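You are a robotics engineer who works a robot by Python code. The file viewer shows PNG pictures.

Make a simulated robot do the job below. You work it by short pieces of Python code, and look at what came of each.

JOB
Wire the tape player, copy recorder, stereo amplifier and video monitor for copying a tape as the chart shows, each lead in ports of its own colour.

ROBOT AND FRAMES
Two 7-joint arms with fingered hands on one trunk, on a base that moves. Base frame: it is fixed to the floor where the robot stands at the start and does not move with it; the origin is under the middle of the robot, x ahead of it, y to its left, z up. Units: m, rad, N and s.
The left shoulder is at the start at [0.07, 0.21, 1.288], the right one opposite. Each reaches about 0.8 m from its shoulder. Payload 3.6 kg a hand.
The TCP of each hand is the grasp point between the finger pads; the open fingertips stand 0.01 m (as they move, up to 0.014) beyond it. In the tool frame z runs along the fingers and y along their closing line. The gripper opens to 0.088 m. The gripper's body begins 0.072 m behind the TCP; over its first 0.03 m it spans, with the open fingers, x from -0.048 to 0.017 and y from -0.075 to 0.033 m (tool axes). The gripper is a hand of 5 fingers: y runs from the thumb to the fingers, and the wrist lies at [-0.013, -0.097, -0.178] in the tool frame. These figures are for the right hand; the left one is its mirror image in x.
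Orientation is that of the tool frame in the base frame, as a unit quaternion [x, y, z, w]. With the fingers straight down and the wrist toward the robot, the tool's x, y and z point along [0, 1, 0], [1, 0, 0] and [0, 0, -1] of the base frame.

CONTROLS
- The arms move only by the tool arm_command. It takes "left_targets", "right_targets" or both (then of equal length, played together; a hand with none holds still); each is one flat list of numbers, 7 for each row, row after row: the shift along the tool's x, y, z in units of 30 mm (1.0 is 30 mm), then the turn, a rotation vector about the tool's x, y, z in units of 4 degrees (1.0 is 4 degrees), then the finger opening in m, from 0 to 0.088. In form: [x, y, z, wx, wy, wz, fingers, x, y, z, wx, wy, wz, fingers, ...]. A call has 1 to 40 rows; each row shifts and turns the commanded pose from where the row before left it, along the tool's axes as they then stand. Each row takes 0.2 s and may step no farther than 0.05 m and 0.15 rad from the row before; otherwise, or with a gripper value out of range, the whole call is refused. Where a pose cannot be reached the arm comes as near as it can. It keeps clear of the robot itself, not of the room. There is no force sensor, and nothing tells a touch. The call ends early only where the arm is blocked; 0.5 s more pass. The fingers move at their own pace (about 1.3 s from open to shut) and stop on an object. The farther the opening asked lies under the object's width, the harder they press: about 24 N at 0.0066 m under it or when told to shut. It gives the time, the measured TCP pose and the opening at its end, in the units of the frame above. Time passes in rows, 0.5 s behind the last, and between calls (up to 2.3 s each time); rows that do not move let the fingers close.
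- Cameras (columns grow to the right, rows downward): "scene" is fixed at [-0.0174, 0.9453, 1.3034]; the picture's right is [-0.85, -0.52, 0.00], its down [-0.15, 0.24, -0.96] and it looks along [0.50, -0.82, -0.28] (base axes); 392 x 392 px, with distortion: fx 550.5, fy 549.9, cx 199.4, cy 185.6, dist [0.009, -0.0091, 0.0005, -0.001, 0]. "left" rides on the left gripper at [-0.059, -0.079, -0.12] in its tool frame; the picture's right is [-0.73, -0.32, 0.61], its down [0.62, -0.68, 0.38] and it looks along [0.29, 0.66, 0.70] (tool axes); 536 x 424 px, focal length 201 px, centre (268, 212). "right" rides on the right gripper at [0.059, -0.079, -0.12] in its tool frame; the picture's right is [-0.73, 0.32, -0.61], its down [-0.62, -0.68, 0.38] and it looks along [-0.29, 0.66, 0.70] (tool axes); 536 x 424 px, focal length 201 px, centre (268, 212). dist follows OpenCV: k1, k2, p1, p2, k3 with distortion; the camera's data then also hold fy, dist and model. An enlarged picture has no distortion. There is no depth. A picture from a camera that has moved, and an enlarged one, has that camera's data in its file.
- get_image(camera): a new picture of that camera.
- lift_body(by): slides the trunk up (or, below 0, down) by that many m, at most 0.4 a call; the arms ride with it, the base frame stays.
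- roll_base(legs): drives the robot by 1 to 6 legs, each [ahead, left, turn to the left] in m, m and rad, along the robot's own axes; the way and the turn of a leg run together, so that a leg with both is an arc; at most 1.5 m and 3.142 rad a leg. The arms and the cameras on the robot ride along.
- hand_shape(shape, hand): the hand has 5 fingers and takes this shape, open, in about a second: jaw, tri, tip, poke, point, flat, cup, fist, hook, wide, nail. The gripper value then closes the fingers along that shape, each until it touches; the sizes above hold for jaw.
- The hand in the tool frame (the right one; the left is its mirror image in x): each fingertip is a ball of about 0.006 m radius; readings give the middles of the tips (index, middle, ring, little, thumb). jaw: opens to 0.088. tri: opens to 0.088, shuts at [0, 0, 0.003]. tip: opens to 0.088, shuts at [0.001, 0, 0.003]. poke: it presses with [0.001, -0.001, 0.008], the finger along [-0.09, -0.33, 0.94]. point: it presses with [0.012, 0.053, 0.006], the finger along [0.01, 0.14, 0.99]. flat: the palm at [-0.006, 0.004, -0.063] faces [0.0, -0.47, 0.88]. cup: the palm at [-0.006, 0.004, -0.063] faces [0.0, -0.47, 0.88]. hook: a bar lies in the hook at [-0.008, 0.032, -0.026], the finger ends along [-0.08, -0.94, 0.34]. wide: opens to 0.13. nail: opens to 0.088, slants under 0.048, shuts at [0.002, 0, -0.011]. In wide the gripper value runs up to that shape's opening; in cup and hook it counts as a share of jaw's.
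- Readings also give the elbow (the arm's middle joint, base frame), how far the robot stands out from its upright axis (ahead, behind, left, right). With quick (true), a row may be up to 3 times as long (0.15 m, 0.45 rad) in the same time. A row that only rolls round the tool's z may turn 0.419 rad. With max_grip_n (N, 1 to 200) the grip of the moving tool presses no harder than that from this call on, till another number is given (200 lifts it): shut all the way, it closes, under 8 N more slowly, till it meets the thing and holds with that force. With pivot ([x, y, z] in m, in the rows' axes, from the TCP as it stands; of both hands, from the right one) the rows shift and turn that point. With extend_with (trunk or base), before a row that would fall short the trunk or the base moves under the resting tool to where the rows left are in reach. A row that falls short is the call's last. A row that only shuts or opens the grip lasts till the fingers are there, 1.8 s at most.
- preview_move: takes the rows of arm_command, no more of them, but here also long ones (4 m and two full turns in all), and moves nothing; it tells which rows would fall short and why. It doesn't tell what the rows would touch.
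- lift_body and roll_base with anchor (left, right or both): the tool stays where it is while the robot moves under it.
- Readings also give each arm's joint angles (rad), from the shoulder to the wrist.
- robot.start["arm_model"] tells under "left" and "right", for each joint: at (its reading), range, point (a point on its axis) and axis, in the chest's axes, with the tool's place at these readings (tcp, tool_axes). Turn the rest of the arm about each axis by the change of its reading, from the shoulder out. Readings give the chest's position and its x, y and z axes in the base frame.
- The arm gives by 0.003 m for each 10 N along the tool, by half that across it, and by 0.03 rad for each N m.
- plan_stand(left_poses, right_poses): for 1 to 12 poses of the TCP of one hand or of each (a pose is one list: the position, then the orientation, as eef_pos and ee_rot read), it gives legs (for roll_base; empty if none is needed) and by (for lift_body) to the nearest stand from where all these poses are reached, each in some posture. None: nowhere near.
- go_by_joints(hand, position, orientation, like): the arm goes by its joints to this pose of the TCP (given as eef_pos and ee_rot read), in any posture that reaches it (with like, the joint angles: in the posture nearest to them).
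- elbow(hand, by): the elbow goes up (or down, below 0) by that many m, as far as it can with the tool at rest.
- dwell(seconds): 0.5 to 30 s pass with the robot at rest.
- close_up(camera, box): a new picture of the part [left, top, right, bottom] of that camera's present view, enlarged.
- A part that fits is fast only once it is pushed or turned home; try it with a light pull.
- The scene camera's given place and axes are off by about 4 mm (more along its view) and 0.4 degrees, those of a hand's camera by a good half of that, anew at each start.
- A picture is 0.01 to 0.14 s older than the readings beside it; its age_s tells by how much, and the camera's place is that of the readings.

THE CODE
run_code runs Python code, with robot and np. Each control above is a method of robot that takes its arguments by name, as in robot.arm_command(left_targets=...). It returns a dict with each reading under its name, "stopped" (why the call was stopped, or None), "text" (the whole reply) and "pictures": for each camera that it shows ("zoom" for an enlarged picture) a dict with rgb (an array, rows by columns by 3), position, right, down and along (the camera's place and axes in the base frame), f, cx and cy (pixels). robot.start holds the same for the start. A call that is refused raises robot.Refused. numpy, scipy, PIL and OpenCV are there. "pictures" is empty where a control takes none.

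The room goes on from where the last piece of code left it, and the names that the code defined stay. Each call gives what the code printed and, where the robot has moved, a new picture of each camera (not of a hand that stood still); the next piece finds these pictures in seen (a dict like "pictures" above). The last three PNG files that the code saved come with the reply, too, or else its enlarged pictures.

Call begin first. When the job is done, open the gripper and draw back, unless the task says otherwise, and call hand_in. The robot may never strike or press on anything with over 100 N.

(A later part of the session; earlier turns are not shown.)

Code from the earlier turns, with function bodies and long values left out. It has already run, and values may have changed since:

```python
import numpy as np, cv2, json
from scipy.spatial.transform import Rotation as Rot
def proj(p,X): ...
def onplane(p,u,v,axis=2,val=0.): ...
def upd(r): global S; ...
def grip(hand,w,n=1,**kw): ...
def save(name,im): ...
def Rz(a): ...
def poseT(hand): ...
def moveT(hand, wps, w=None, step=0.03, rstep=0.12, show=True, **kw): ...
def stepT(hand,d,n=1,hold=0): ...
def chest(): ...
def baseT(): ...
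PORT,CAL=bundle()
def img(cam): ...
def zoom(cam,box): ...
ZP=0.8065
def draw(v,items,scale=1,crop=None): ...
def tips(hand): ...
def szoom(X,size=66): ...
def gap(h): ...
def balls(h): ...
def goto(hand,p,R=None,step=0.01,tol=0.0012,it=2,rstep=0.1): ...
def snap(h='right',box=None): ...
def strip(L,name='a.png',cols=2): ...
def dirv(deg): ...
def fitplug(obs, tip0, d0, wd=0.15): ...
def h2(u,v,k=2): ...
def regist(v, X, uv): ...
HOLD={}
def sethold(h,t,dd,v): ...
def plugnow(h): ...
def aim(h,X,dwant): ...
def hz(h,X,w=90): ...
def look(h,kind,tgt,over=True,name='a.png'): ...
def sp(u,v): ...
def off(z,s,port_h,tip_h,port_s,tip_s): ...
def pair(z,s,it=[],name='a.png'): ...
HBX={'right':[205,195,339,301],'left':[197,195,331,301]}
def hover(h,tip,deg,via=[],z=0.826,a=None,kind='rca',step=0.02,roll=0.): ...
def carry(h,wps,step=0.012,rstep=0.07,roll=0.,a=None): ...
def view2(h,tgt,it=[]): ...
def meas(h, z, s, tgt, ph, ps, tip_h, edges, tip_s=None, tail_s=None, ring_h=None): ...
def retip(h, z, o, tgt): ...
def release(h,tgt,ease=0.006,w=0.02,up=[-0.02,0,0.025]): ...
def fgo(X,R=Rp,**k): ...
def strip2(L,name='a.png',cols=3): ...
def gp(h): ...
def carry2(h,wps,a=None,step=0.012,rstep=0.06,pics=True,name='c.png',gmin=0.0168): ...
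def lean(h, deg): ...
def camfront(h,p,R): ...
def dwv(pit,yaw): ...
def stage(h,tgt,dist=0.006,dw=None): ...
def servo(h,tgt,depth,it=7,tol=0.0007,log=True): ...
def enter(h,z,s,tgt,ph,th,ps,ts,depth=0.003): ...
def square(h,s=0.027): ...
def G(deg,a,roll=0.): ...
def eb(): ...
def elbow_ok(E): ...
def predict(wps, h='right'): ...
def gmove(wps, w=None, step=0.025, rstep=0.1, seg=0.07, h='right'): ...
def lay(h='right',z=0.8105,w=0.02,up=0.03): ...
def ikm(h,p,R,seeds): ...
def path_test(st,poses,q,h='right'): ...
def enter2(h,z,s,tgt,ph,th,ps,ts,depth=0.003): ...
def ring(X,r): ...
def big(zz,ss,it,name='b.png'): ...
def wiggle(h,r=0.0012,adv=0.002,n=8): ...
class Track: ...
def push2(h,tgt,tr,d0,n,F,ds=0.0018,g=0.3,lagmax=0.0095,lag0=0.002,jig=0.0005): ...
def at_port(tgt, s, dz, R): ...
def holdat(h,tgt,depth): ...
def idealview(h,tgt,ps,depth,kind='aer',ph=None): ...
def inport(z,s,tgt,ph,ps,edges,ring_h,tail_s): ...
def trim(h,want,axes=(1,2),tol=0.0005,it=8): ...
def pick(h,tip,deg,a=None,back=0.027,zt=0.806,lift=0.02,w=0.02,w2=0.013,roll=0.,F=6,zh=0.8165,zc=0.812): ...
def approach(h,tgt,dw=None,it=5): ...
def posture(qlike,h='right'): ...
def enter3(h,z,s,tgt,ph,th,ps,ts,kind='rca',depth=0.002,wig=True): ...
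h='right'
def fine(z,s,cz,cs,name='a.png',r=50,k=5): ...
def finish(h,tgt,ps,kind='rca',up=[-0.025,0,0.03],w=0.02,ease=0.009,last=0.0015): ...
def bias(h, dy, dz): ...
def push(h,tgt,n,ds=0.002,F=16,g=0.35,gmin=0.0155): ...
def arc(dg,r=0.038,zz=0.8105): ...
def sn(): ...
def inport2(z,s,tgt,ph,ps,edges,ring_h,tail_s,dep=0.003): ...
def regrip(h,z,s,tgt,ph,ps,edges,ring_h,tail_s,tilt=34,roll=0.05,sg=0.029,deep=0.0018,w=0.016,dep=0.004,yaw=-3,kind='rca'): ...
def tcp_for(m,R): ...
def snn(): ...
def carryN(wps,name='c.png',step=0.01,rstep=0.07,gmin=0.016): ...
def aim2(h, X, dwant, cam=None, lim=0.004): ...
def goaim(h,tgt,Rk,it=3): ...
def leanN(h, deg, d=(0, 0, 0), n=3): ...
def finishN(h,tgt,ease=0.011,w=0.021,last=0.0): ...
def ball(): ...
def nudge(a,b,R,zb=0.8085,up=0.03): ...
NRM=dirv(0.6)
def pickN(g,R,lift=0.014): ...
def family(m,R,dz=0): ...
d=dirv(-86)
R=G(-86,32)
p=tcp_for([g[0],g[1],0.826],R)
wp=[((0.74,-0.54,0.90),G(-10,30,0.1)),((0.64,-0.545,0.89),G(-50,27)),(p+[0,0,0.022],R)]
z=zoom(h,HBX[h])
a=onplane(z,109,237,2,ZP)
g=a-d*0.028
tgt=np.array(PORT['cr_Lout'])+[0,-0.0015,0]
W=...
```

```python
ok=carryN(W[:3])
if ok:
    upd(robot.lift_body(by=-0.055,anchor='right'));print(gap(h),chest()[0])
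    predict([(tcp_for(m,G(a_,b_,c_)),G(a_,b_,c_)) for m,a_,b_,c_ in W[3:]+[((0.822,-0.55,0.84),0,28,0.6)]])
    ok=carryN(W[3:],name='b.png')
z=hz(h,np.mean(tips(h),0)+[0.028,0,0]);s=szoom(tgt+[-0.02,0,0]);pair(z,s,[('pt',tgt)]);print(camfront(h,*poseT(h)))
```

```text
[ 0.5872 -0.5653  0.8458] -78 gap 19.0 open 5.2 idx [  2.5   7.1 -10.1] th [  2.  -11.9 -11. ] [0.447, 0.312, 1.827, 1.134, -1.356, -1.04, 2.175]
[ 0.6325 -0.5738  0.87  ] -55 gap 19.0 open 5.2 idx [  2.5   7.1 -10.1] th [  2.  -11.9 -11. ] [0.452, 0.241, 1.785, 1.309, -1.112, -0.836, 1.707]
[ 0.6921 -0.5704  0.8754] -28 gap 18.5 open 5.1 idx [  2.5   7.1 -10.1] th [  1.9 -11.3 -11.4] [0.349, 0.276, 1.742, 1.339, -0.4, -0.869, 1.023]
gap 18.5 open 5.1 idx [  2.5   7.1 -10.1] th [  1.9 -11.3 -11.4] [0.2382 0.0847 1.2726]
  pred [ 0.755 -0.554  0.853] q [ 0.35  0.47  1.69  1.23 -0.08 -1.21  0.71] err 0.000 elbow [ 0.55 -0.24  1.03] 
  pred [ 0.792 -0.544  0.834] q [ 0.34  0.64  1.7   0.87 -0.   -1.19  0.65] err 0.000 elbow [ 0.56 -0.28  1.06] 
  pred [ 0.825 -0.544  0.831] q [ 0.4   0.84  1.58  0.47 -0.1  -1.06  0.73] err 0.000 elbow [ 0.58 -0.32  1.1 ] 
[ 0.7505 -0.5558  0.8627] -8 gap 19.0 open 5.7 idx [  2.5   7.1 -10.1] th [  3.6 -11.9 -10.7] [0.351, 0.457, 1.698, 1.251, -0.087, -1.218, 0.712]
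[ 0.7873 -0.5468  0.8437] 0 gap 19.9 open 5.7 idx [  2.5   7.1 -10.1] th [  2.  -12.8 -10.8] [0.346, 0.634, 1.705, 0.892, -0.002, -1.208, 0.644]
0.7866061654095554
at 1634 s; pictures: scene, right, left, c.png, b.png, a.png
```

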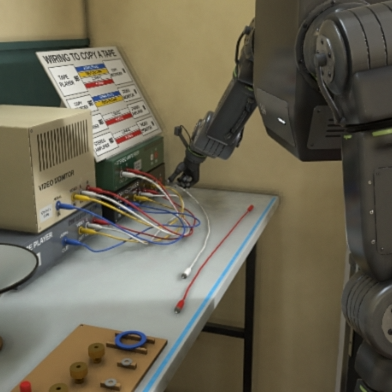

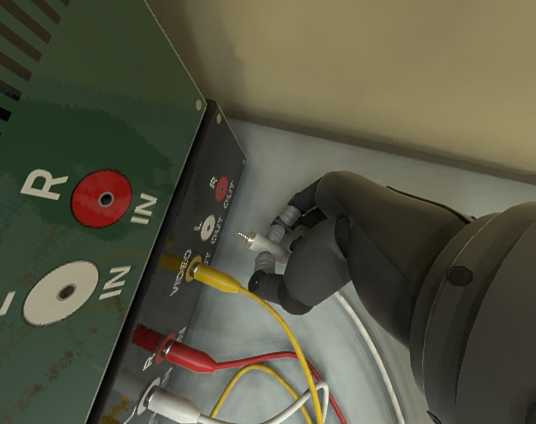

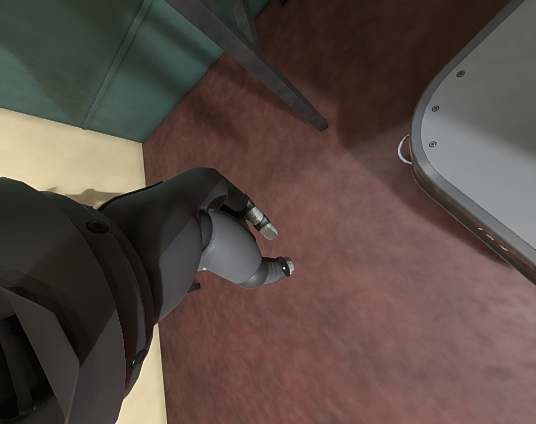

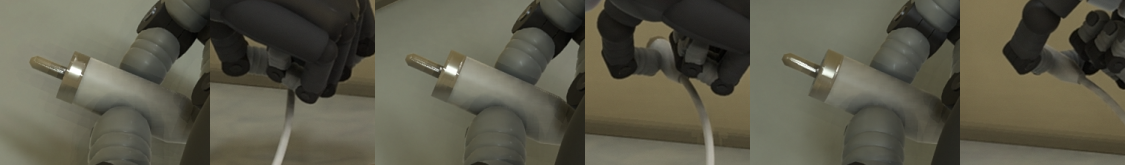

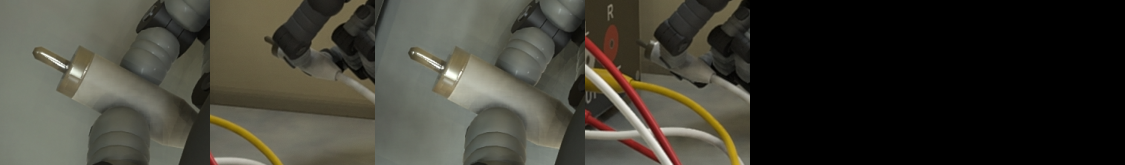

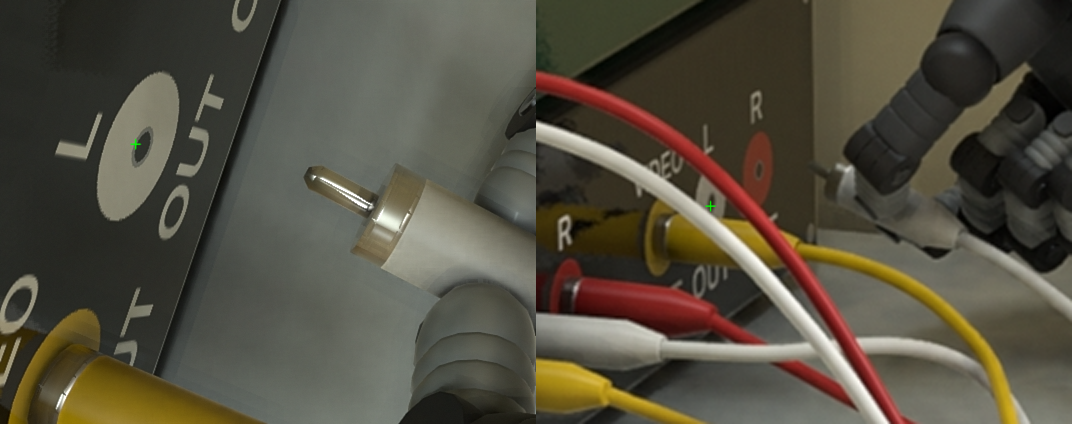

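```python
zz,ss,t,dd=meas(h,z,s,tgt,(143,147),(711,203),(305,174),[(424,181),(475,205),(383,268),(430,293)],tip_s=(810,165),tail_s=(962,239),ring_h=(403,224))
pair(zz,ss,[('rca',t,dd)])
pk,Rk,k=aim2(h,tgt,NRM,lim=0.005);print(pk,k,np.degrees(np.arcsin(Rk[0,2])),Rk, camfront(h,pk,Rk), pk+Rk@np.array([0.059,-0.079,-0.12]))
predict([(pk-NRM*0.005,Rk),(pk+NRM*0.012,Rk)])
```

```text
tip [ 0.8111 -0.553   0.8516] yaw -9.2 pitch 16.4 maxres 1.3
offset [ 25.6   3.6 -11.5] axis-mid [-0.6 -2.3  0.6]
[ 0.8146 -0.5412  0.8251] 11 27.376553743767165 [[ 0.8877 -0.0245  0.4598]
 [-0.2761 -0.8274  0.489 ]
 [ 0.3685 -0.561  -0.7413]] 0.8299687967503606 [ 0.8137 -0.5508  0.9801]
  pred [ 0.81  -0.541  0.825] q [ 0.38  0.76  1.59  0.63 -0.11 -1.13  0.72] err 0.000 elbow [ 0.57 -0.3   1.08] 
  pred [ 0.827 -0.541  0.825] q [ 0.41  0.84  1.56  0.45 -0.14 -1.04  0.76] err 0.000 elbow [ 0.58 -0.32  1.1 ]
at 1634 s; pictures: a.png
```

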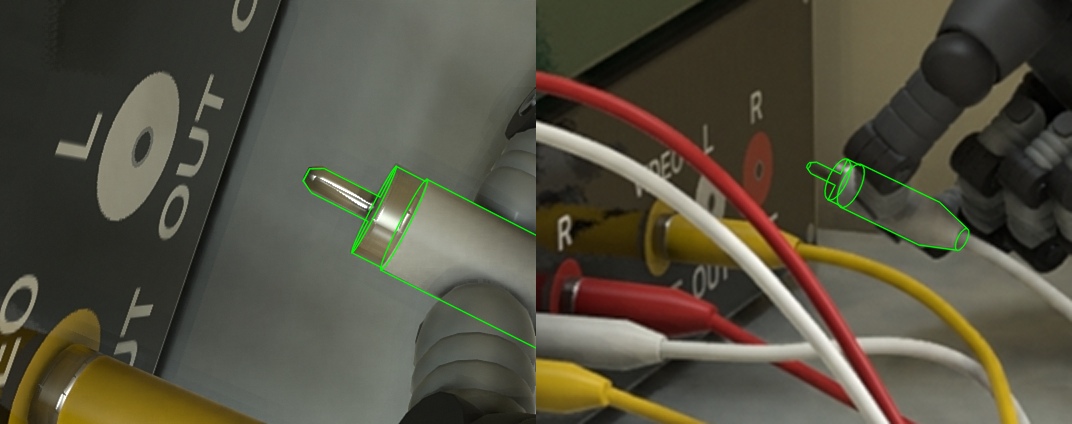

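```python
Rk=Rot.from_rotvec(NRM*0.08).as_matrix()@Rk;print(Rk[:,1])
p1=tgt-NRM*0.011-Rk@HOLD[h][0]
moveT(h,[(p1-NRM*0.006+[0,0,0.004],Rk),(p1,Rk)],step=0.006,rstep=0.05,show=False)
servo(h,tgt,-0.008,it=2)
z,s=view2(h,tgt);print(camfront(h,*poseT(h)))
```

```text
[-0.025  -0.78   -0.6253]
 off [9.  0.4 0.9] off [ 6.5  1.5 -0. ]
pred off [ 6.5  1.5 -0. ] gap 19.9 open 5.7 idx [  2.5   7.1 -10.1] th [  2.  -12.8 -10.8]
0.8235031477965538
at 1637 s; pictures: scene, right, a.png
```

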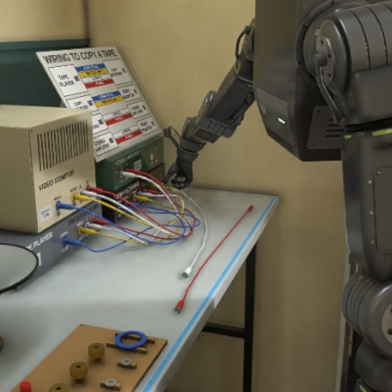

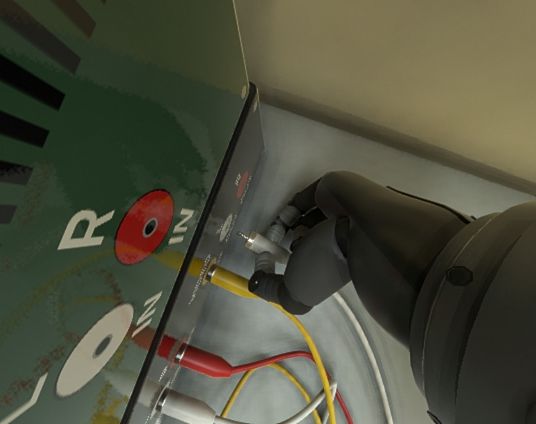

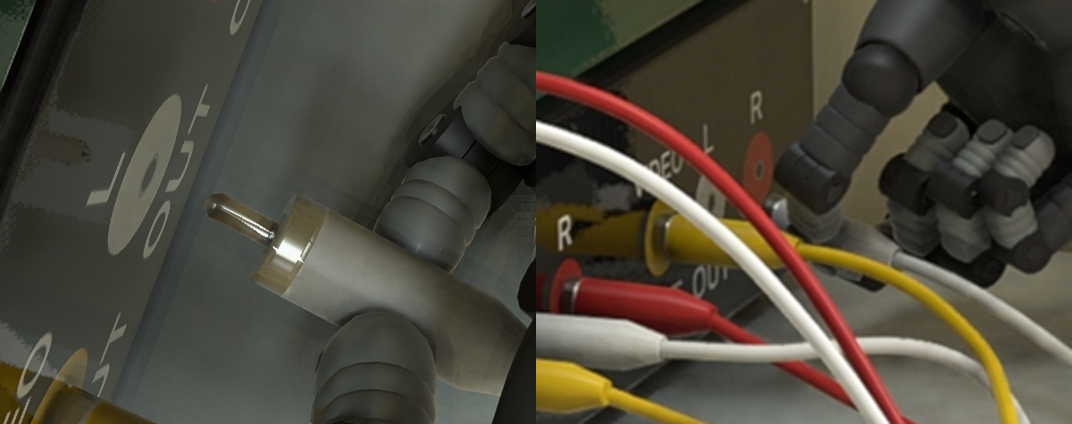

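```python
print(proj(z,tgt),proj(z,plugnow(h)[0]))
zz,ss,t,dd=meas(h,z,s,tgt,(148,174),(711,203),(206,202),[(327,211),(378,236),(283,297),(333,326)],tip_s=None,tail_s=(897,256),ring_h=(305,254))
pair(zz,ss,[('rca',t,dd)])
s2=szoom(tgt+[-0.02,0,0],size=40);save('b.png',cv2.resize(draw(s2,[('pt',tgt)]),None,fx=2.5,fy=2.5,interpolation=cv2.INTER_CUBIC))
```

```text
[151.3174 173.9965] [206.7946 182.4112]
tip [ 0.8292 -0.5487  0.8384] yaw -7.2 pitch 6.5 maxres 1.0
offset [ 7.5 -0.7  1.8] axis-mid [ 0.  -0.  -0.1]
at 1637 s; pictures: a.png, b.png
```

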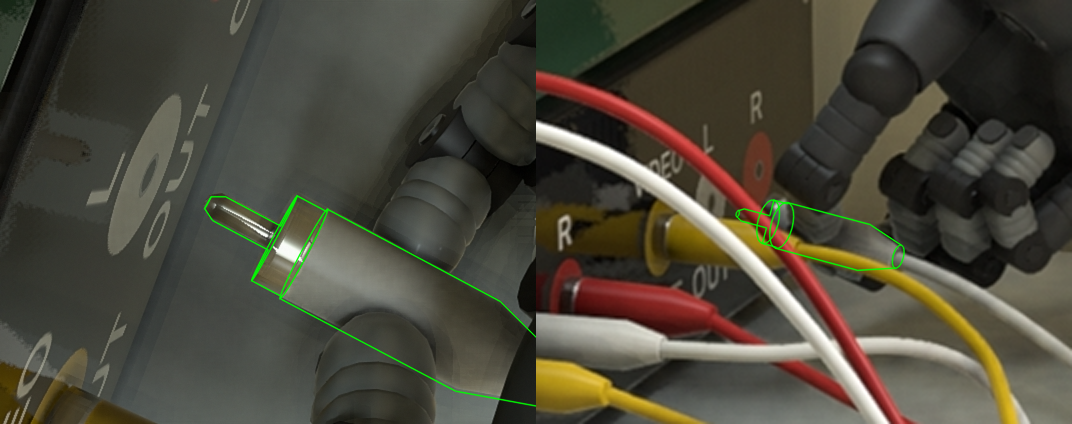

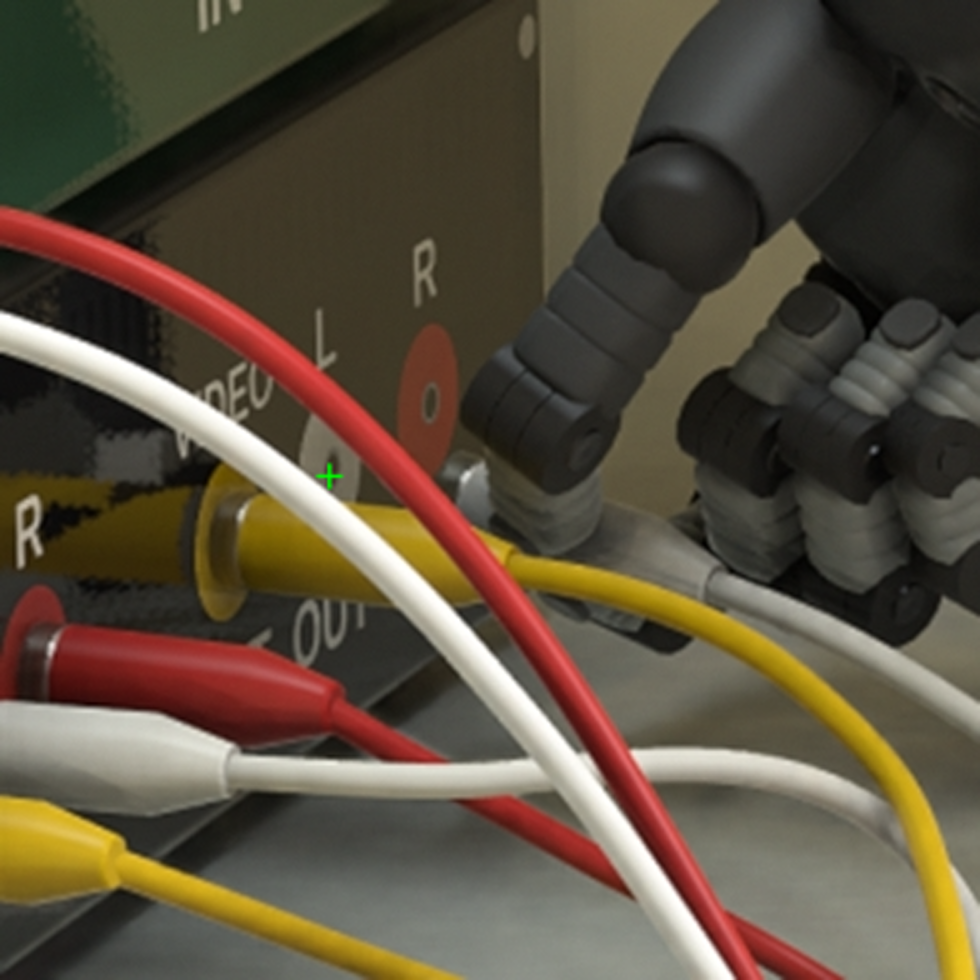

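```python
bias(h,0.0,-0.0008)
servo(h,tgt,-0.003,it=4)
z,s=view2(h,tgt);print(camfront(h,*poseT(h)))
u=proj(z,tgt);print(u);fine(z,s,(int(u[0])+10,int(u[1])+5),(725,203),name='b.png')
```

```text
off [4.  0.1 0.1]
pred off [4.  0.1 0.1] gap 19.9 open 5.7 idx [  2.5   7.1 -10.1] th [  2.  -12.8 -10.8]
0.8270164481395333
[174.3471 167.5926]
at 1638 s; pictures: scene, right, a.png, b.png
```

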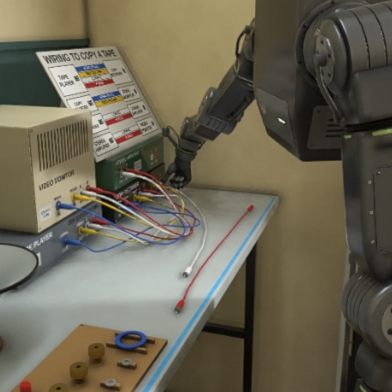

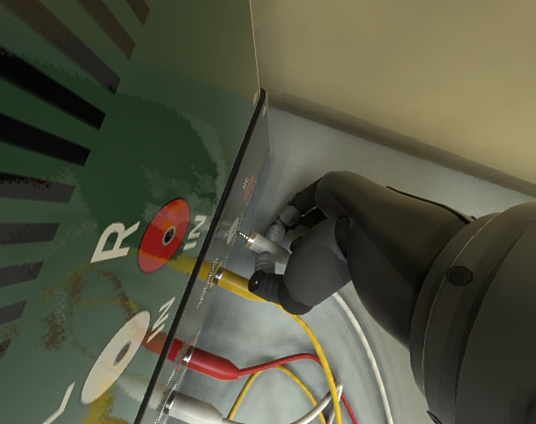

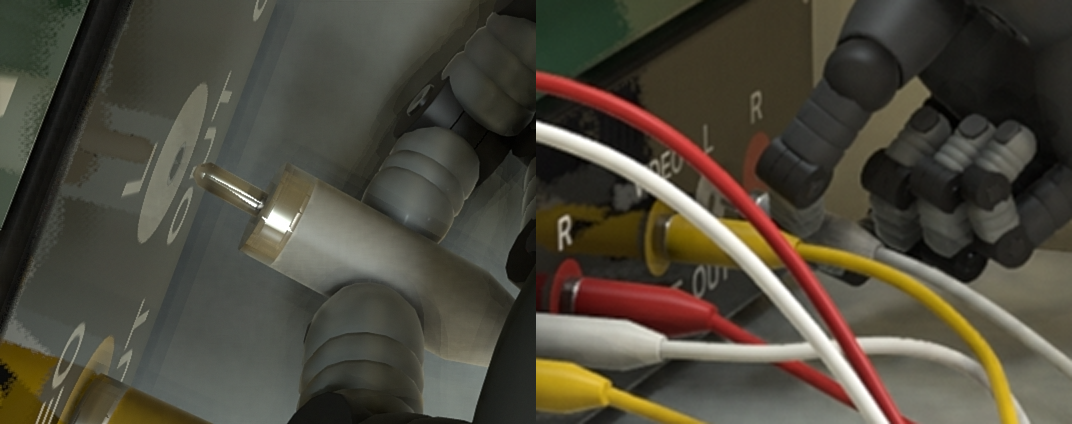

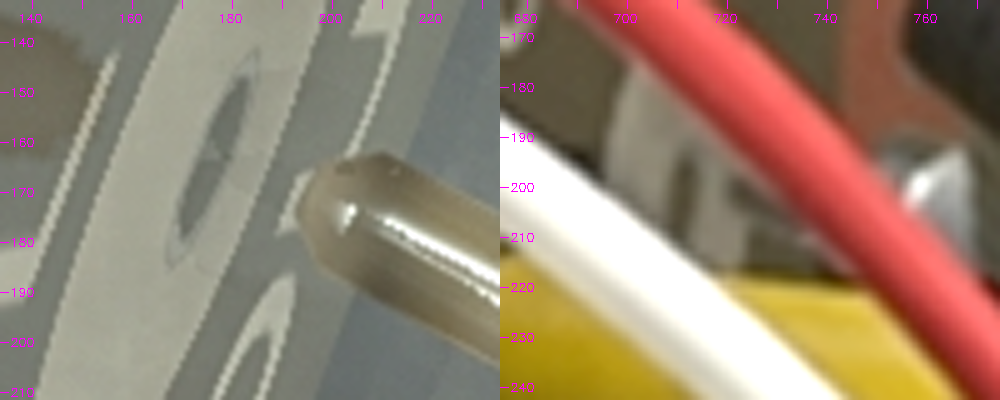

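```python
z,s=enter3(h,z,s,tgt,(176,164),(195,170.5),(711.5,201),(721,202.5),'rca',depth=0.003,wig=False);print(camfront(h,*poseT(h)))
u=proj(z,tgt);fine(z,s,(int(u[0])+10,int(u[1])+5),(725,203),name='b.png')
```

```text
port [ 0.8365 -0.55    0.8412] [0.0, 0.0] tip [ 0.8341 -0.5501  0.841 ] [0.0001, 0.0001] offset mm [2.5 0.1 0.2]
[-2.6 -1.6  0.4]
gap 18.1 open 5.3 idx [  2.5   7.1 -10.1] th [  2.2 -10.9 -11.8] [ 0.8166 -0.5406  0.8265]
0.8319095081874933
at 1639 s; pictures: scene, right, a.png, b.png
```

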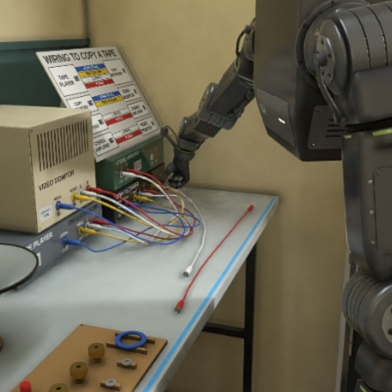

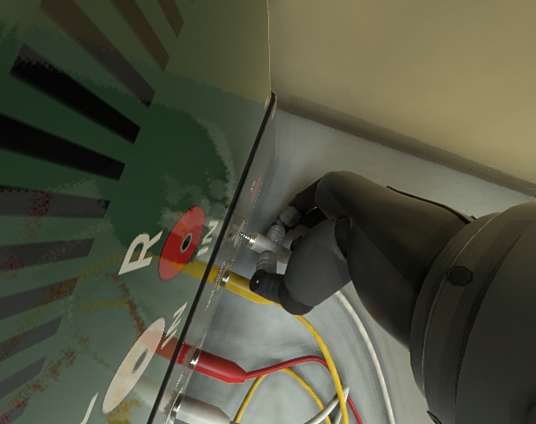

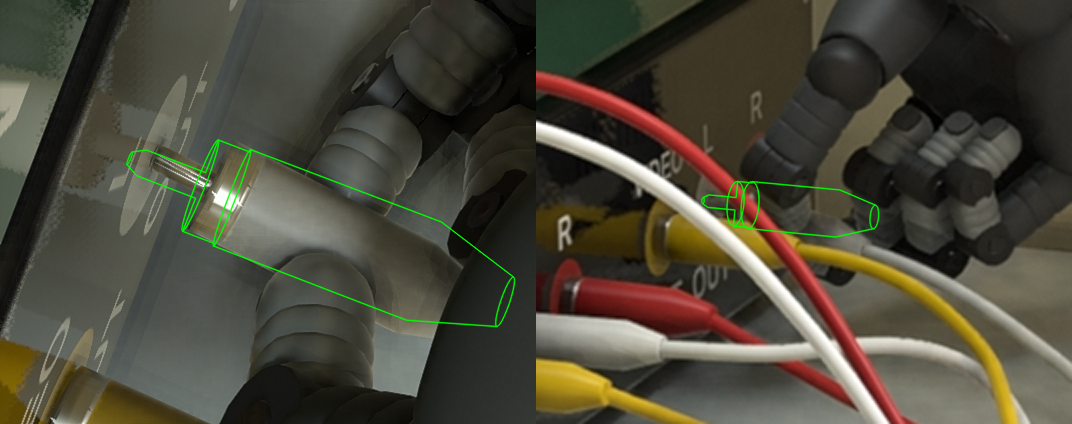

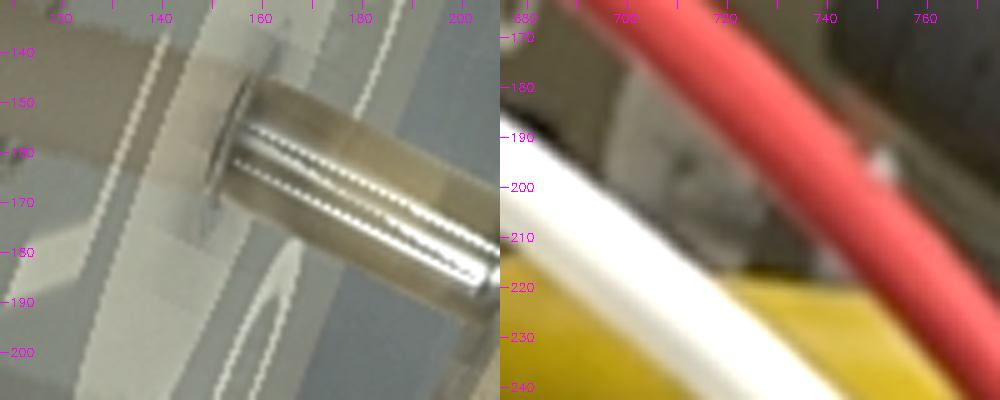

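```python
t,dd,cor=inport2(z,s,tgt,(155.5,158),(711.5,201),[(265,161),(318,187),(223,250),(280,281)],(244,205),(862,247),dep=0.002)
stepT(h,[0.0006,cor[1]*0.5,cor[2]*0.5],n=2,hold=1)
leanN(h,6,[0.001,cor[1]*0.45,cor[2]*0.45])
z,s=idealview(h,tgt,(711.5,201),0.003,'rca');print(camfront(h,*poseT(h)));eb()
```

```text
tip [ 0.8384 -0.5497  0.8405] yaw -7.8 pitch 8.2 maxres 2.0
depth 1.6 s 25.3 move hand dy dz [-3.4  3.4]
tilt 32.92490926960365 cam 0.8211546856449425 gap 18.9 open 3.9 idx [ 7.8  6.9 -8.7] th [  2.2 -10.9 -11.8]
gap 18.9 open 3.9 idx [ 7.8  6.9 -8.7] th [  2.2 -10.9 -11.8] [ 0.8188 -0.5458  0.828 ]
0.8211546856449425
elbow [ 0.5705 -0.3156  1.0926] [0.37, 0.803, 1.653, 0.55, -0.052, -1.112, 0.744]
at 1642 s; pictures: scene, right, a.png
```

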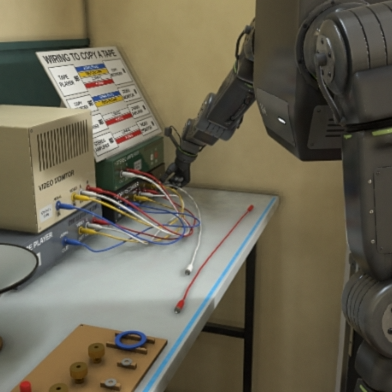

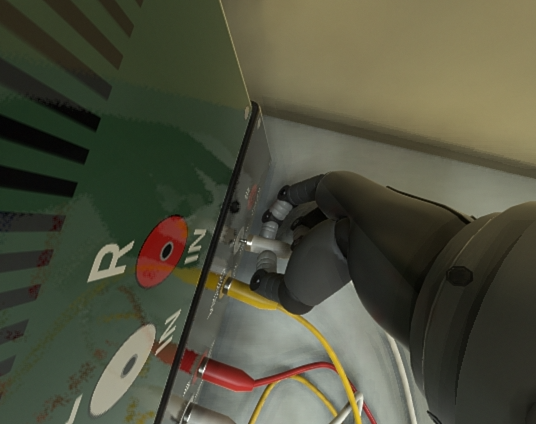

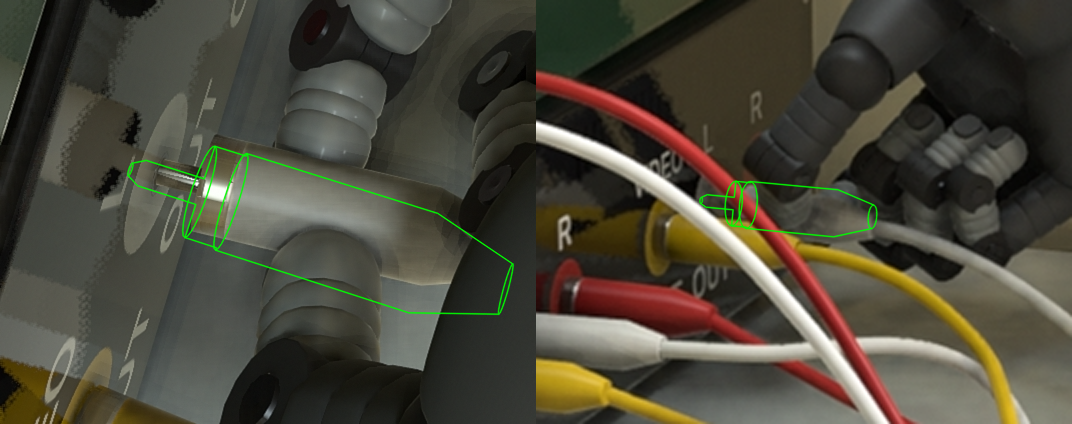

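```python
t,dd,cor=inport2(z,s,tgt,(159,173),(711.5,201),[(254,145),(420,182),(232,240),(280,250)],(243,192),(876,225),dep=0.003)
stepT(h,[0.0008,cor[1]*0.8,cor[2]*0.8],n=2,hold=1)
grip(h,0.0,n=1,max_grip_n=16);print(gap(h))
z,s=idealview(h,tgt,(711.5,201),0.0035,'rca');print(camfront(h,*poseT(h)));eb()
```

```text
tip [ 0.8395 -0.5493  0.8403] yaw 4.7 pitch 4.2 maxres 1.0
depth 2.8 s 22.3 move hand dy dz [1.4 1.4]
gap 17.9 open 3.9 idx [  3.4   7.4 -10.4] th [  1.1 -10.2 -12.4]
gap 17.9 open 3.9 idx [  3.4   7.4 -10.4] th [  1.1 -10.2 -12.4] [ 0.8222 -0.5437  0.8318]
0.8229332619788827
elbow [ 0.5707 -0.3104  1.0913] [0.377, 0.792, 1.653, 0.574, -0.049, -1.122, 0.744]
at 1643 s; pictures: scene, a.png
```

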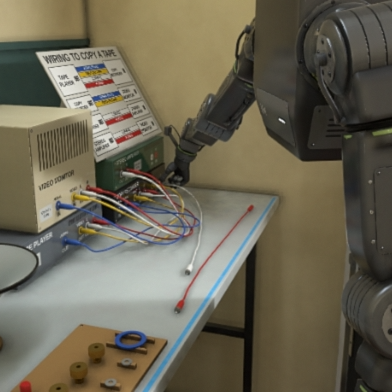

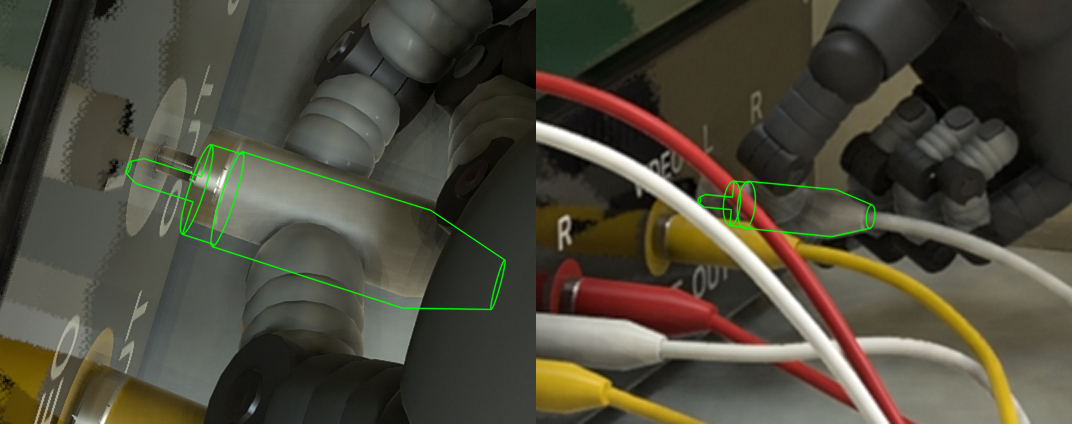

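```python
holdat(h,tgt,0.0035);bias(h,0.0002,-0.0002)
push(h,tgt,3,ds=0.002,F=17,g=0.6,gmin=0.015)
z,s=idealview(h,tgt,(711.5,201),0.009,'rca');print(camfront(h,*poseT(h)));eb()
```

```text
F 17 gap 17.9 open 3.9 
 off [-3.9 -1.2  1.4] gap 18.1 open 3.9 
 off [-3.5 -0.2  0.4] gap 18.1 open 3.9 
 off [-4.9  0.2  0.5] gap 18.4 open 3.9 
gap 18.4 open 3.9 idx [  3.4   7.4 -10.4] th [ -1.3 -10.3 -12.6] [ 0.8236 -0.5438  0.8311]
0.8245688360291623
elbow [ 0.5733 -0.3203  1.0989] [0.379, 0.829, 1.649, 0.499, -0.052, -1.084, 0.75]
at 1645 s; pictures: scene, right, a.png
```

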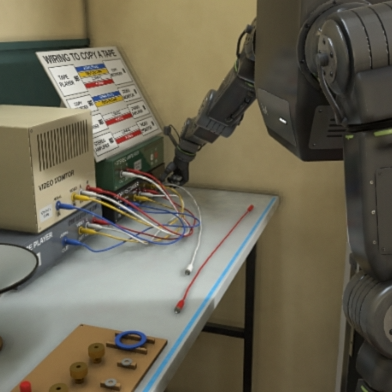

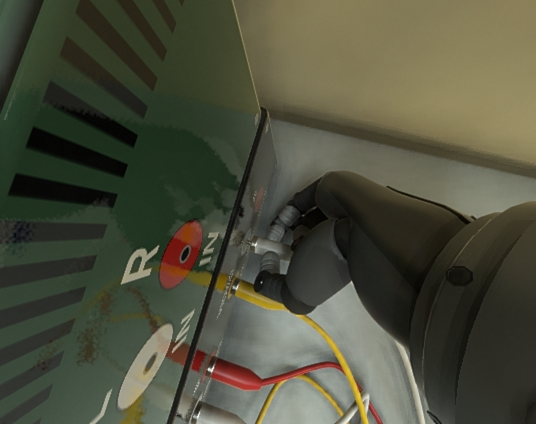

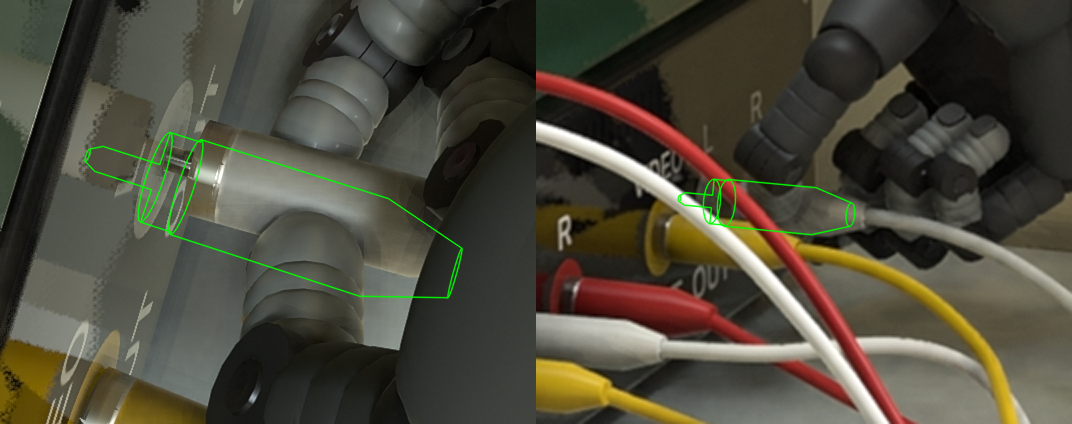

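```python
t,dd,cor=inport2(z,s,tgt,(167,156),(711.5,201),[(243,131),(420,173),(217,224),(260,234)],(230,177),(865,214),dep=0.0047)
bias(h,0.0012,0.0)
stepT(h,[0.0008,0.0014,0.0],n=1,hold=2);print(np.round((tgt-plugnow(h)[0])*1000,1),gap(h))
push(h,tgt,1,ds=0.002,F=None,g=0.6,gmin=0.015)
z,s=idealview(h,tgt,(711.5,201),0.009,'rca');print(camfront(h,*poseT(h)));eb()
```

```text
tip [ 0.8415 -0.5489  0.8401] yaw 3.2 pitch 0.0 maxres 1.3
depth 4.8 s 23.3 move hand dy dz [0.9 0. ]
[-5.5  1.2  0.3] gap 18.4 open 3.9 idx [  3.4   7.4 -10.4] th [ -1.3 -10.3 -12.6]
 off [-9.3  1.   0.5] gap 17.9 open 3.9 
gap 17.9 open 3.9 idx [  3.4   7.4 -10.4] th [  0.1 -10.1 -11.7] [ 0.828  -0.5433  0.8311]
0.8287474250319742
elbow [ 0.5745 -0.3149  1.0974] [0.387, 0.82, 1.639, 0.517, -0.058, -1.091, 0.759]
at 1647 s; pictures: scene, right, a.png
```

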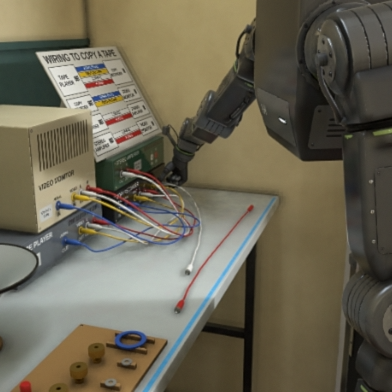

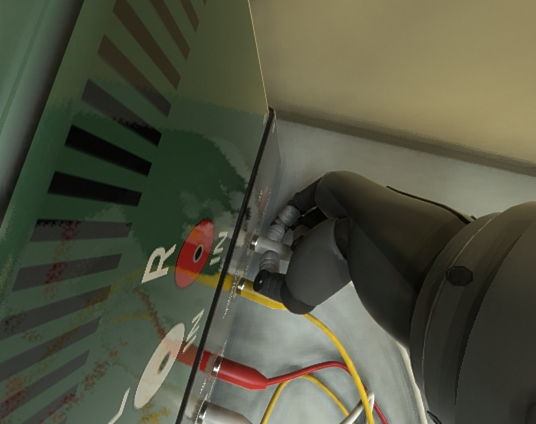

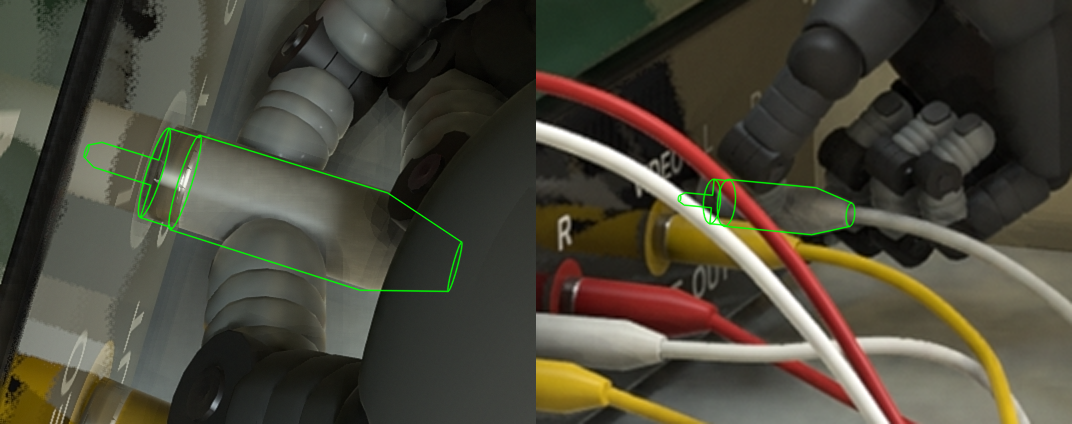

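```python
z,s=finishN(h,tgt,ease=0.009,last=0.0015)
```

```text
[-9.2  0.5  0.6] gap 17.9 open 3.9 idx [  3.4   7.4 -10.4] th [  0.1 -10.1 -11.7]
eased [-7.  -0.   1.2]
at 1654 s; pictures: scene, right, b.png
```

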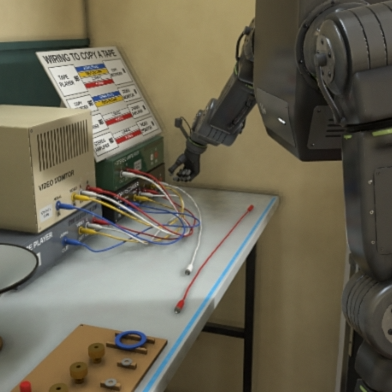

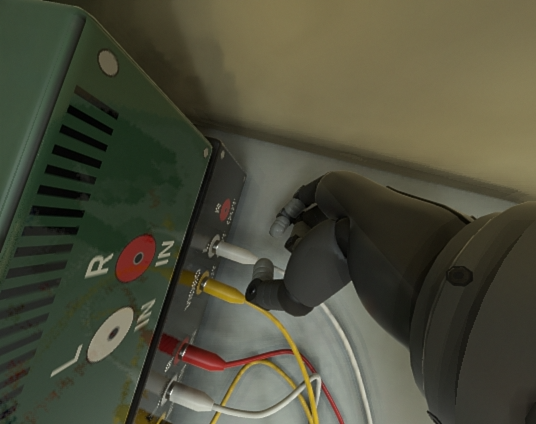

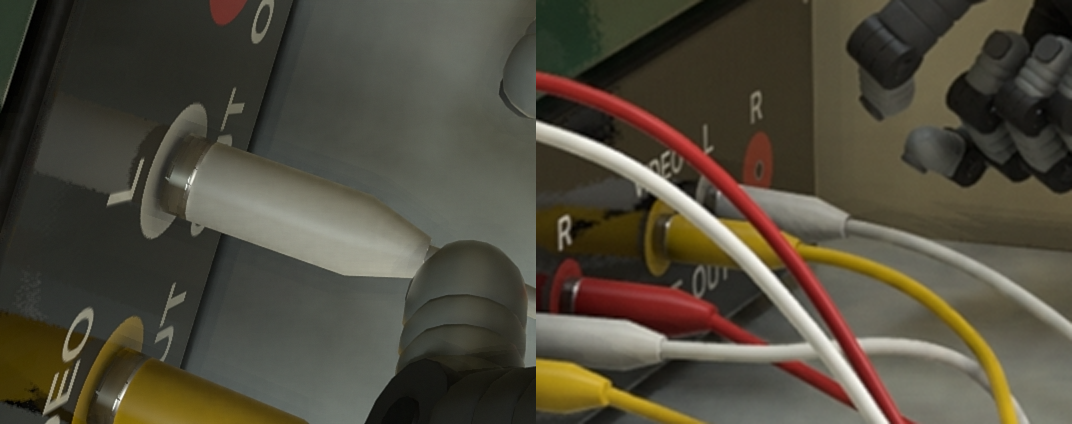

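```python
for dz in(0,-0.03,-0.05):
    print(dz);family((0.824,-0.581,0.84),G(5,32,0.68),dz)
print('staging');family((0.76,-0.585,0.86),G(-5,33,0.5),-0.04)
a=np.array([0.5335,-0.534,ZP]);d=dirv(-90);g=a-d*0.028
R=G(-88,33);p=tcp_for([g[0],g[1],0.826],R)
wp=[((0.74,-0.56,0.90),G(-10,30,0.3)),((0.66,-0.55,0.90),G(-35,27,0.1))]
predict(wp);gmove(wp)
upd(robot.lift_body(by=0.05,anchor='right'))
wp=[((0.57,-0.53,0.88),G(-65,29)),(p+[0,0,0.022],R)]
predict(wp);gmove(wp)
goto(h,p,R)
z=zoom(h,HBX[h]);save('a.png',draw(z,[('rca',a,d)]));print(tips(h))
```

```text
0
   [ 0.32  1.09  1.71  0.03 -0.04 -0.92  0.63] 0.029 [ 0.56 -0.37  1.16]
   [ 0.24  1.07  1.16  0.08  0.56 -0.94  0.65] 0.030 [ 0.56 -0.36  1.16]
   [ 0.22  1.09  0.72  0.06  1.02 -0.94  0.65] 0.034 [ 0.57 -0.36  1.15]
   [ 0.2   1.09  0.33  0.08  1.42 -0.95  0.67] 0.038 [ 0.57 -0.35  1.15]
-0.03
   [ 0.35  1.13  1.69  0.03 -0.07 -0.97  0.65] 0.018 [ 0.56 -0.37  1.14]
   [ 0.26  1.1   1.15  0.11  0.54 -1.    0.68] 0.019 [ 0.56 -0.37  1.14]
   [ 0.19  1.12  0.72  0.12  1.02 -0.99  0.71] 0.020 [ 0.57 -0.36  1.13]
   [ 0.16  1.13  0.32  0.14  1.43 -0.97  0.74] 0.020 [ 0.57 -0.36  1.13]
-0.05
   [ 0.38  1.16  1.68  0.03 -0.08 -1.    0.66] 0.011 [ 0.56 -0.38  1.13]
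   [ 0.27  1.13  1.14  0.12  0.53 -1.04  0.7 ] 0.011 [ 0.57 -0.37  1.12]
   [ 0.3   1.17  0.67  0.03  0.98 -1.    0.68] 0.013 [ 0.58 -0.37  1.13]
   [-0.03  1.13  0.43  0.33  1.43 -1.01  0.86] 0.014 [ 0.55 -0.37  1.1 ]
staging
   [ 0.37  0.64  1.7   1.1  -0.1  -1.31  0.67] 0.000 [ 0.56 -0.28  1.02]
   [-0.05  0.65  1.38  1.1   0.36 -1.27  1.03] 0.000 [ 0.49 -0.32  1.01]
   [-0.4   0.74  1.11  1.1   0.74 -1.11  1.31] 0.000 [ 0.44 -0.36  1.04]
   [-0.69  0.87  0.92  1.1   1.04 -0.91  1.49] 0.000 [ 0.42 -0.4   1.08]
  pred [ 0.74 -0.56  0.9 ] q [ 0.32  0.42  1.59  1.45 -0.17 -1.29  0.76] err 0.000 elbow [ 0.54 -0.23  1.02] 
  pred [ 0.66 -0.55  0.9 ] q [ 0.36  0.2   1.59  1.72 -0.6  -1.23  1.11] err 0.000 elbow [ 0.53 -0.16  1.  ] 
at [ 0.662  -0.5498  0.8986] [ 2.   0.2 -1.4] [-0.1 -0.2  0.2] elbow [ 0.5344 -0.1623  0.9958] [0.36, 0.192, 1.595, 1.731, -0.59, -1.223, 1.094]
  pred [ 0.57 -0.53  0.88] q [ 0.43  0.07  1.75  1.62 -1.06 -1.08  1.7 ] err 0.000 elbow [ 0.54 -0.12  1.05] 
  pred [ 0.534 -0.51   0.838] q [ 0.46  0.11  1.83  1.42 -1.31 -1.16  2.23] err 0.000 elbow [ 0.54 -0.13  1.05] 
at [ 0.5368 -0.5117  0.8379] [ 3.1 -1.4  0.2] [-0.2 -0.  -0.1] elbow [ 0.5485 -0.1258  1.0517] [0.463, 0.117, 1.831, 1.415, -1.312, -1.159, 2.224]
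right at [ 0.5332 -0.5101  0.8161] err [-0.5  0.2  0.4] [ 0.1 -0.2  0. ] [0.435, 0.119, 1.84, 1.342, -1.314, -1.133, 2.288]
(array([ 0.5162, -0.5068,  0.8251]), array([ 0.5501, -0.5056,  0.8265]))
at 1666 s; pictures: scene, right, left, a.png
```

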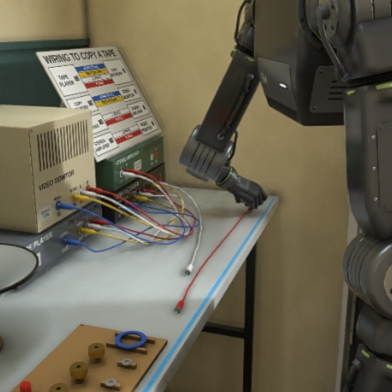

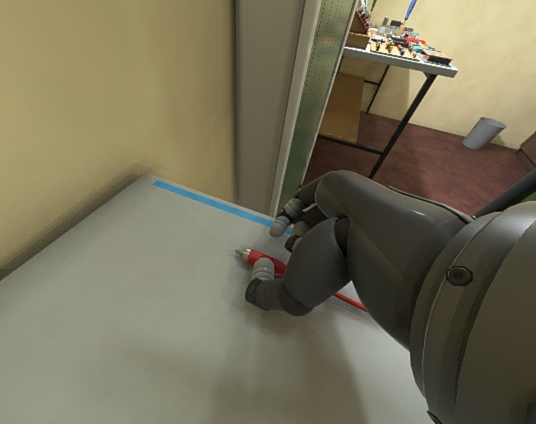

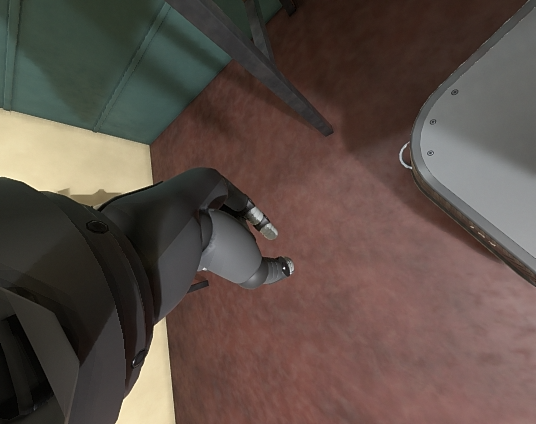

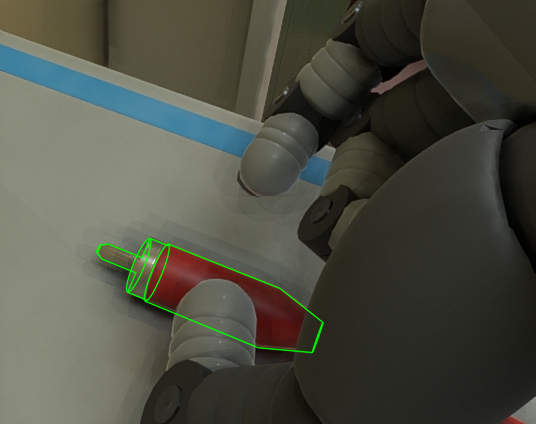

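```python
a=onplane(z,98,249,2,ZP);print(a);g=a-d*0.028
ok=pickN(g,R);eb()
tgt=np.array(PORT['cr_Rout'])+[0,-0.0015,0]
W=[((0.54,-0.53,0.845),-82,33,0),((0.575,-0.565,0.865),-62,33,0.0),((0.64,-0.59,0.875),-35,33,0.1),((0.70,-0.592,0.872),-16,33,0.3),((0.755,-0.587,0.86),-4,34,0.5),((0.787,-0.582,0.843),2,35,0.64)]
if ok: ok=carryN(W[:3]);eb()
```

```text
[ 0.5336 -0.534   0.8065]
right at [ 0.5345 -0.5096  0.8036] err [0.7 0.7 0.4] [ 0.1 -0.2  0. ] [0.417, 0.129, 1.841, 1.281, -1.321, -1.117, 2.337]
[[ 0.5157 -0.5061  0.8056]
 [ 0.5498 -0.5041  0.8069]]
gap 20.9 open 7.3 idx [  2.7   7.1 -11.6] th [  3.  -13.8 -12.3]
gap 20.1 open 5.8 idx [  2.9   7.2 -10.5] th [  1.8 -12.9 -10.8]
gap 19.8 open 5.1 idx [  2.9   7.2 -10.5] th [  2.1 -12.5 -12.4]
elbow [ 0.5406 -0.1343  1.0472] [0.421, 0.126, 1.838, 1.304, -1.316, -1.126, 2.318]
[ 0.543  -0.5293  0.8462] -82 gap 19.8 open 5.1 idx [  2.9   7.2 -10.5] th [  2.1 -12.5 -12.4] [0.414, 0.141, 1.819, 1.384, -1.251, -1.093, 2.136]
[ 0.5778 -0.5638  0.8654] -62 gap 19.8 open 5.1 idx [  2.9   7.2 -10.5] th [  2.1 -12.5 -12.4] [0.347, 0.154, 1.763, 1.429, -1.033, -0.937, 1.794]
[ 0.6426 -0.588   0.8765] -35 gap 19.8 open 5.0 idx [  2.9   7.2 -10.5] th [  2.1 -12.5 -12.4] [0.204, 0.227, 1.674, 1.398, -0.463, -0.874, 1.262]
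elbow [ 0.4953 -0.1904  1.0402] [0.204, 0.227, 1.674, 1.398, -0.463, -0.874, 1.262]
at 1677 s; pictures: scene, right, a.png, c.png
```

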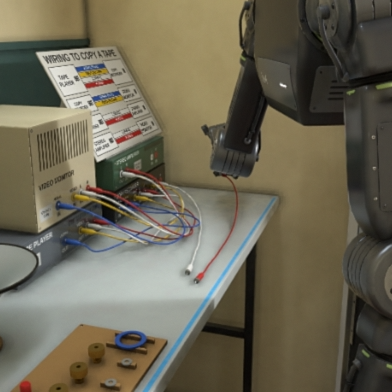

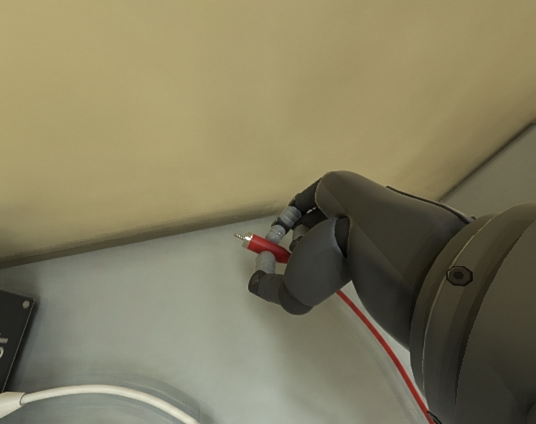

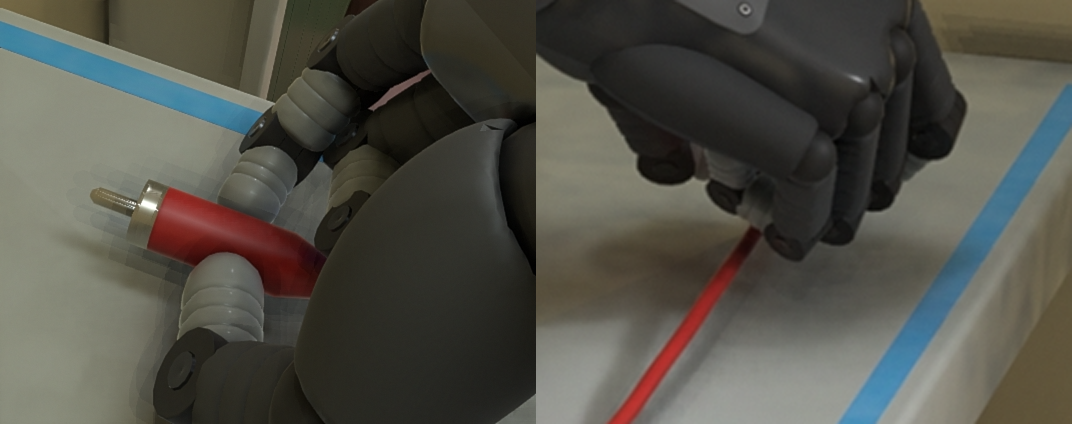

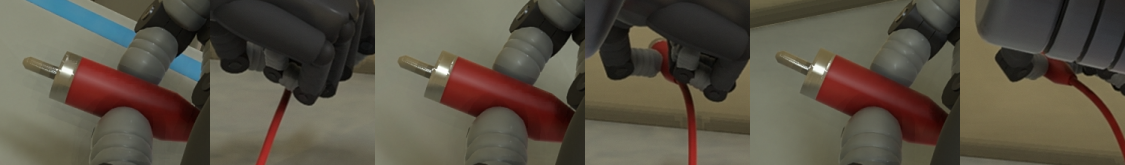

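```python
b=baseT();dl=Rz(b[2]).T@np.array([0.0,-0.055,0])
r=upd(robot.roll_base(legs=[[float(dl[0]),float(dl[1]),0]],anchor='right'));print(r['stopped'],baseT(),gap(h),poseT(h)[0]);eb()
upd(robot.lift_body(by=-0.05,anchor='right'));print(gap(h),chest()[0]);eb()
predict([(tcp_for(m,G(a_,b_,c_)),G(a_,b_,c_)) for m,a_,b_,c_ in W[3:]+[((0.824,-0.581,0.84),5,32,0.68)]])
```

```text
None [ 0.2501 -0.0265  0.4591] gap 19.8 open 5.0 idx [  2.9   7.2 -10.5] th [  2.1 -12.5 -12.4] [ 0.6453 -0.5919  0.8653]
elbow [ 0.4948 -0.1938  1.0289] [0.258, 0.061, 1.655, 1.59, -0.503, -0.901, 1.267]
gap 19.8 open 5.0 idx [  2.9   7.2 -10.5] th [  2.1 -12.5 -12.4] [0.2498 0.031  1.2725]
elbow [ 0.5004 -0.1883  0.9815] [0.281, 0.068, 1.632, 1.749, -0.485, -1.054, 1.19]
  pred [ 0.705 -0.59   0.862] q [ 0.21  0.24  1.59  1.57 -0.1  -1.2   0.92] err 0.000 elbow [ 0.5  -0.25  0.99] 
  pred [ 0.76  -0.582  0.851] q [ 0.23  0.43  1.57  1.27  0.08 -1.28  0.8 ] err 0.000 elbow [ 0.52 -0.29  1.01] 
  pred [ 0.791 -0.576  0.835] q [ 0.25  0.58  1.57  0.96  0.15 -1.27  0.74] err 0.000 elbow [ 0.54 -0.33  1.04] 
  pred [ 0.828 -0.574  0.832] q [ 0.32  0.79  1.48  0.57  0.13 -1.16  0.71] err 0.000 elbow [ 0.57 -0.37  1.09]
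at 1681 s; pictures: scene, left
```

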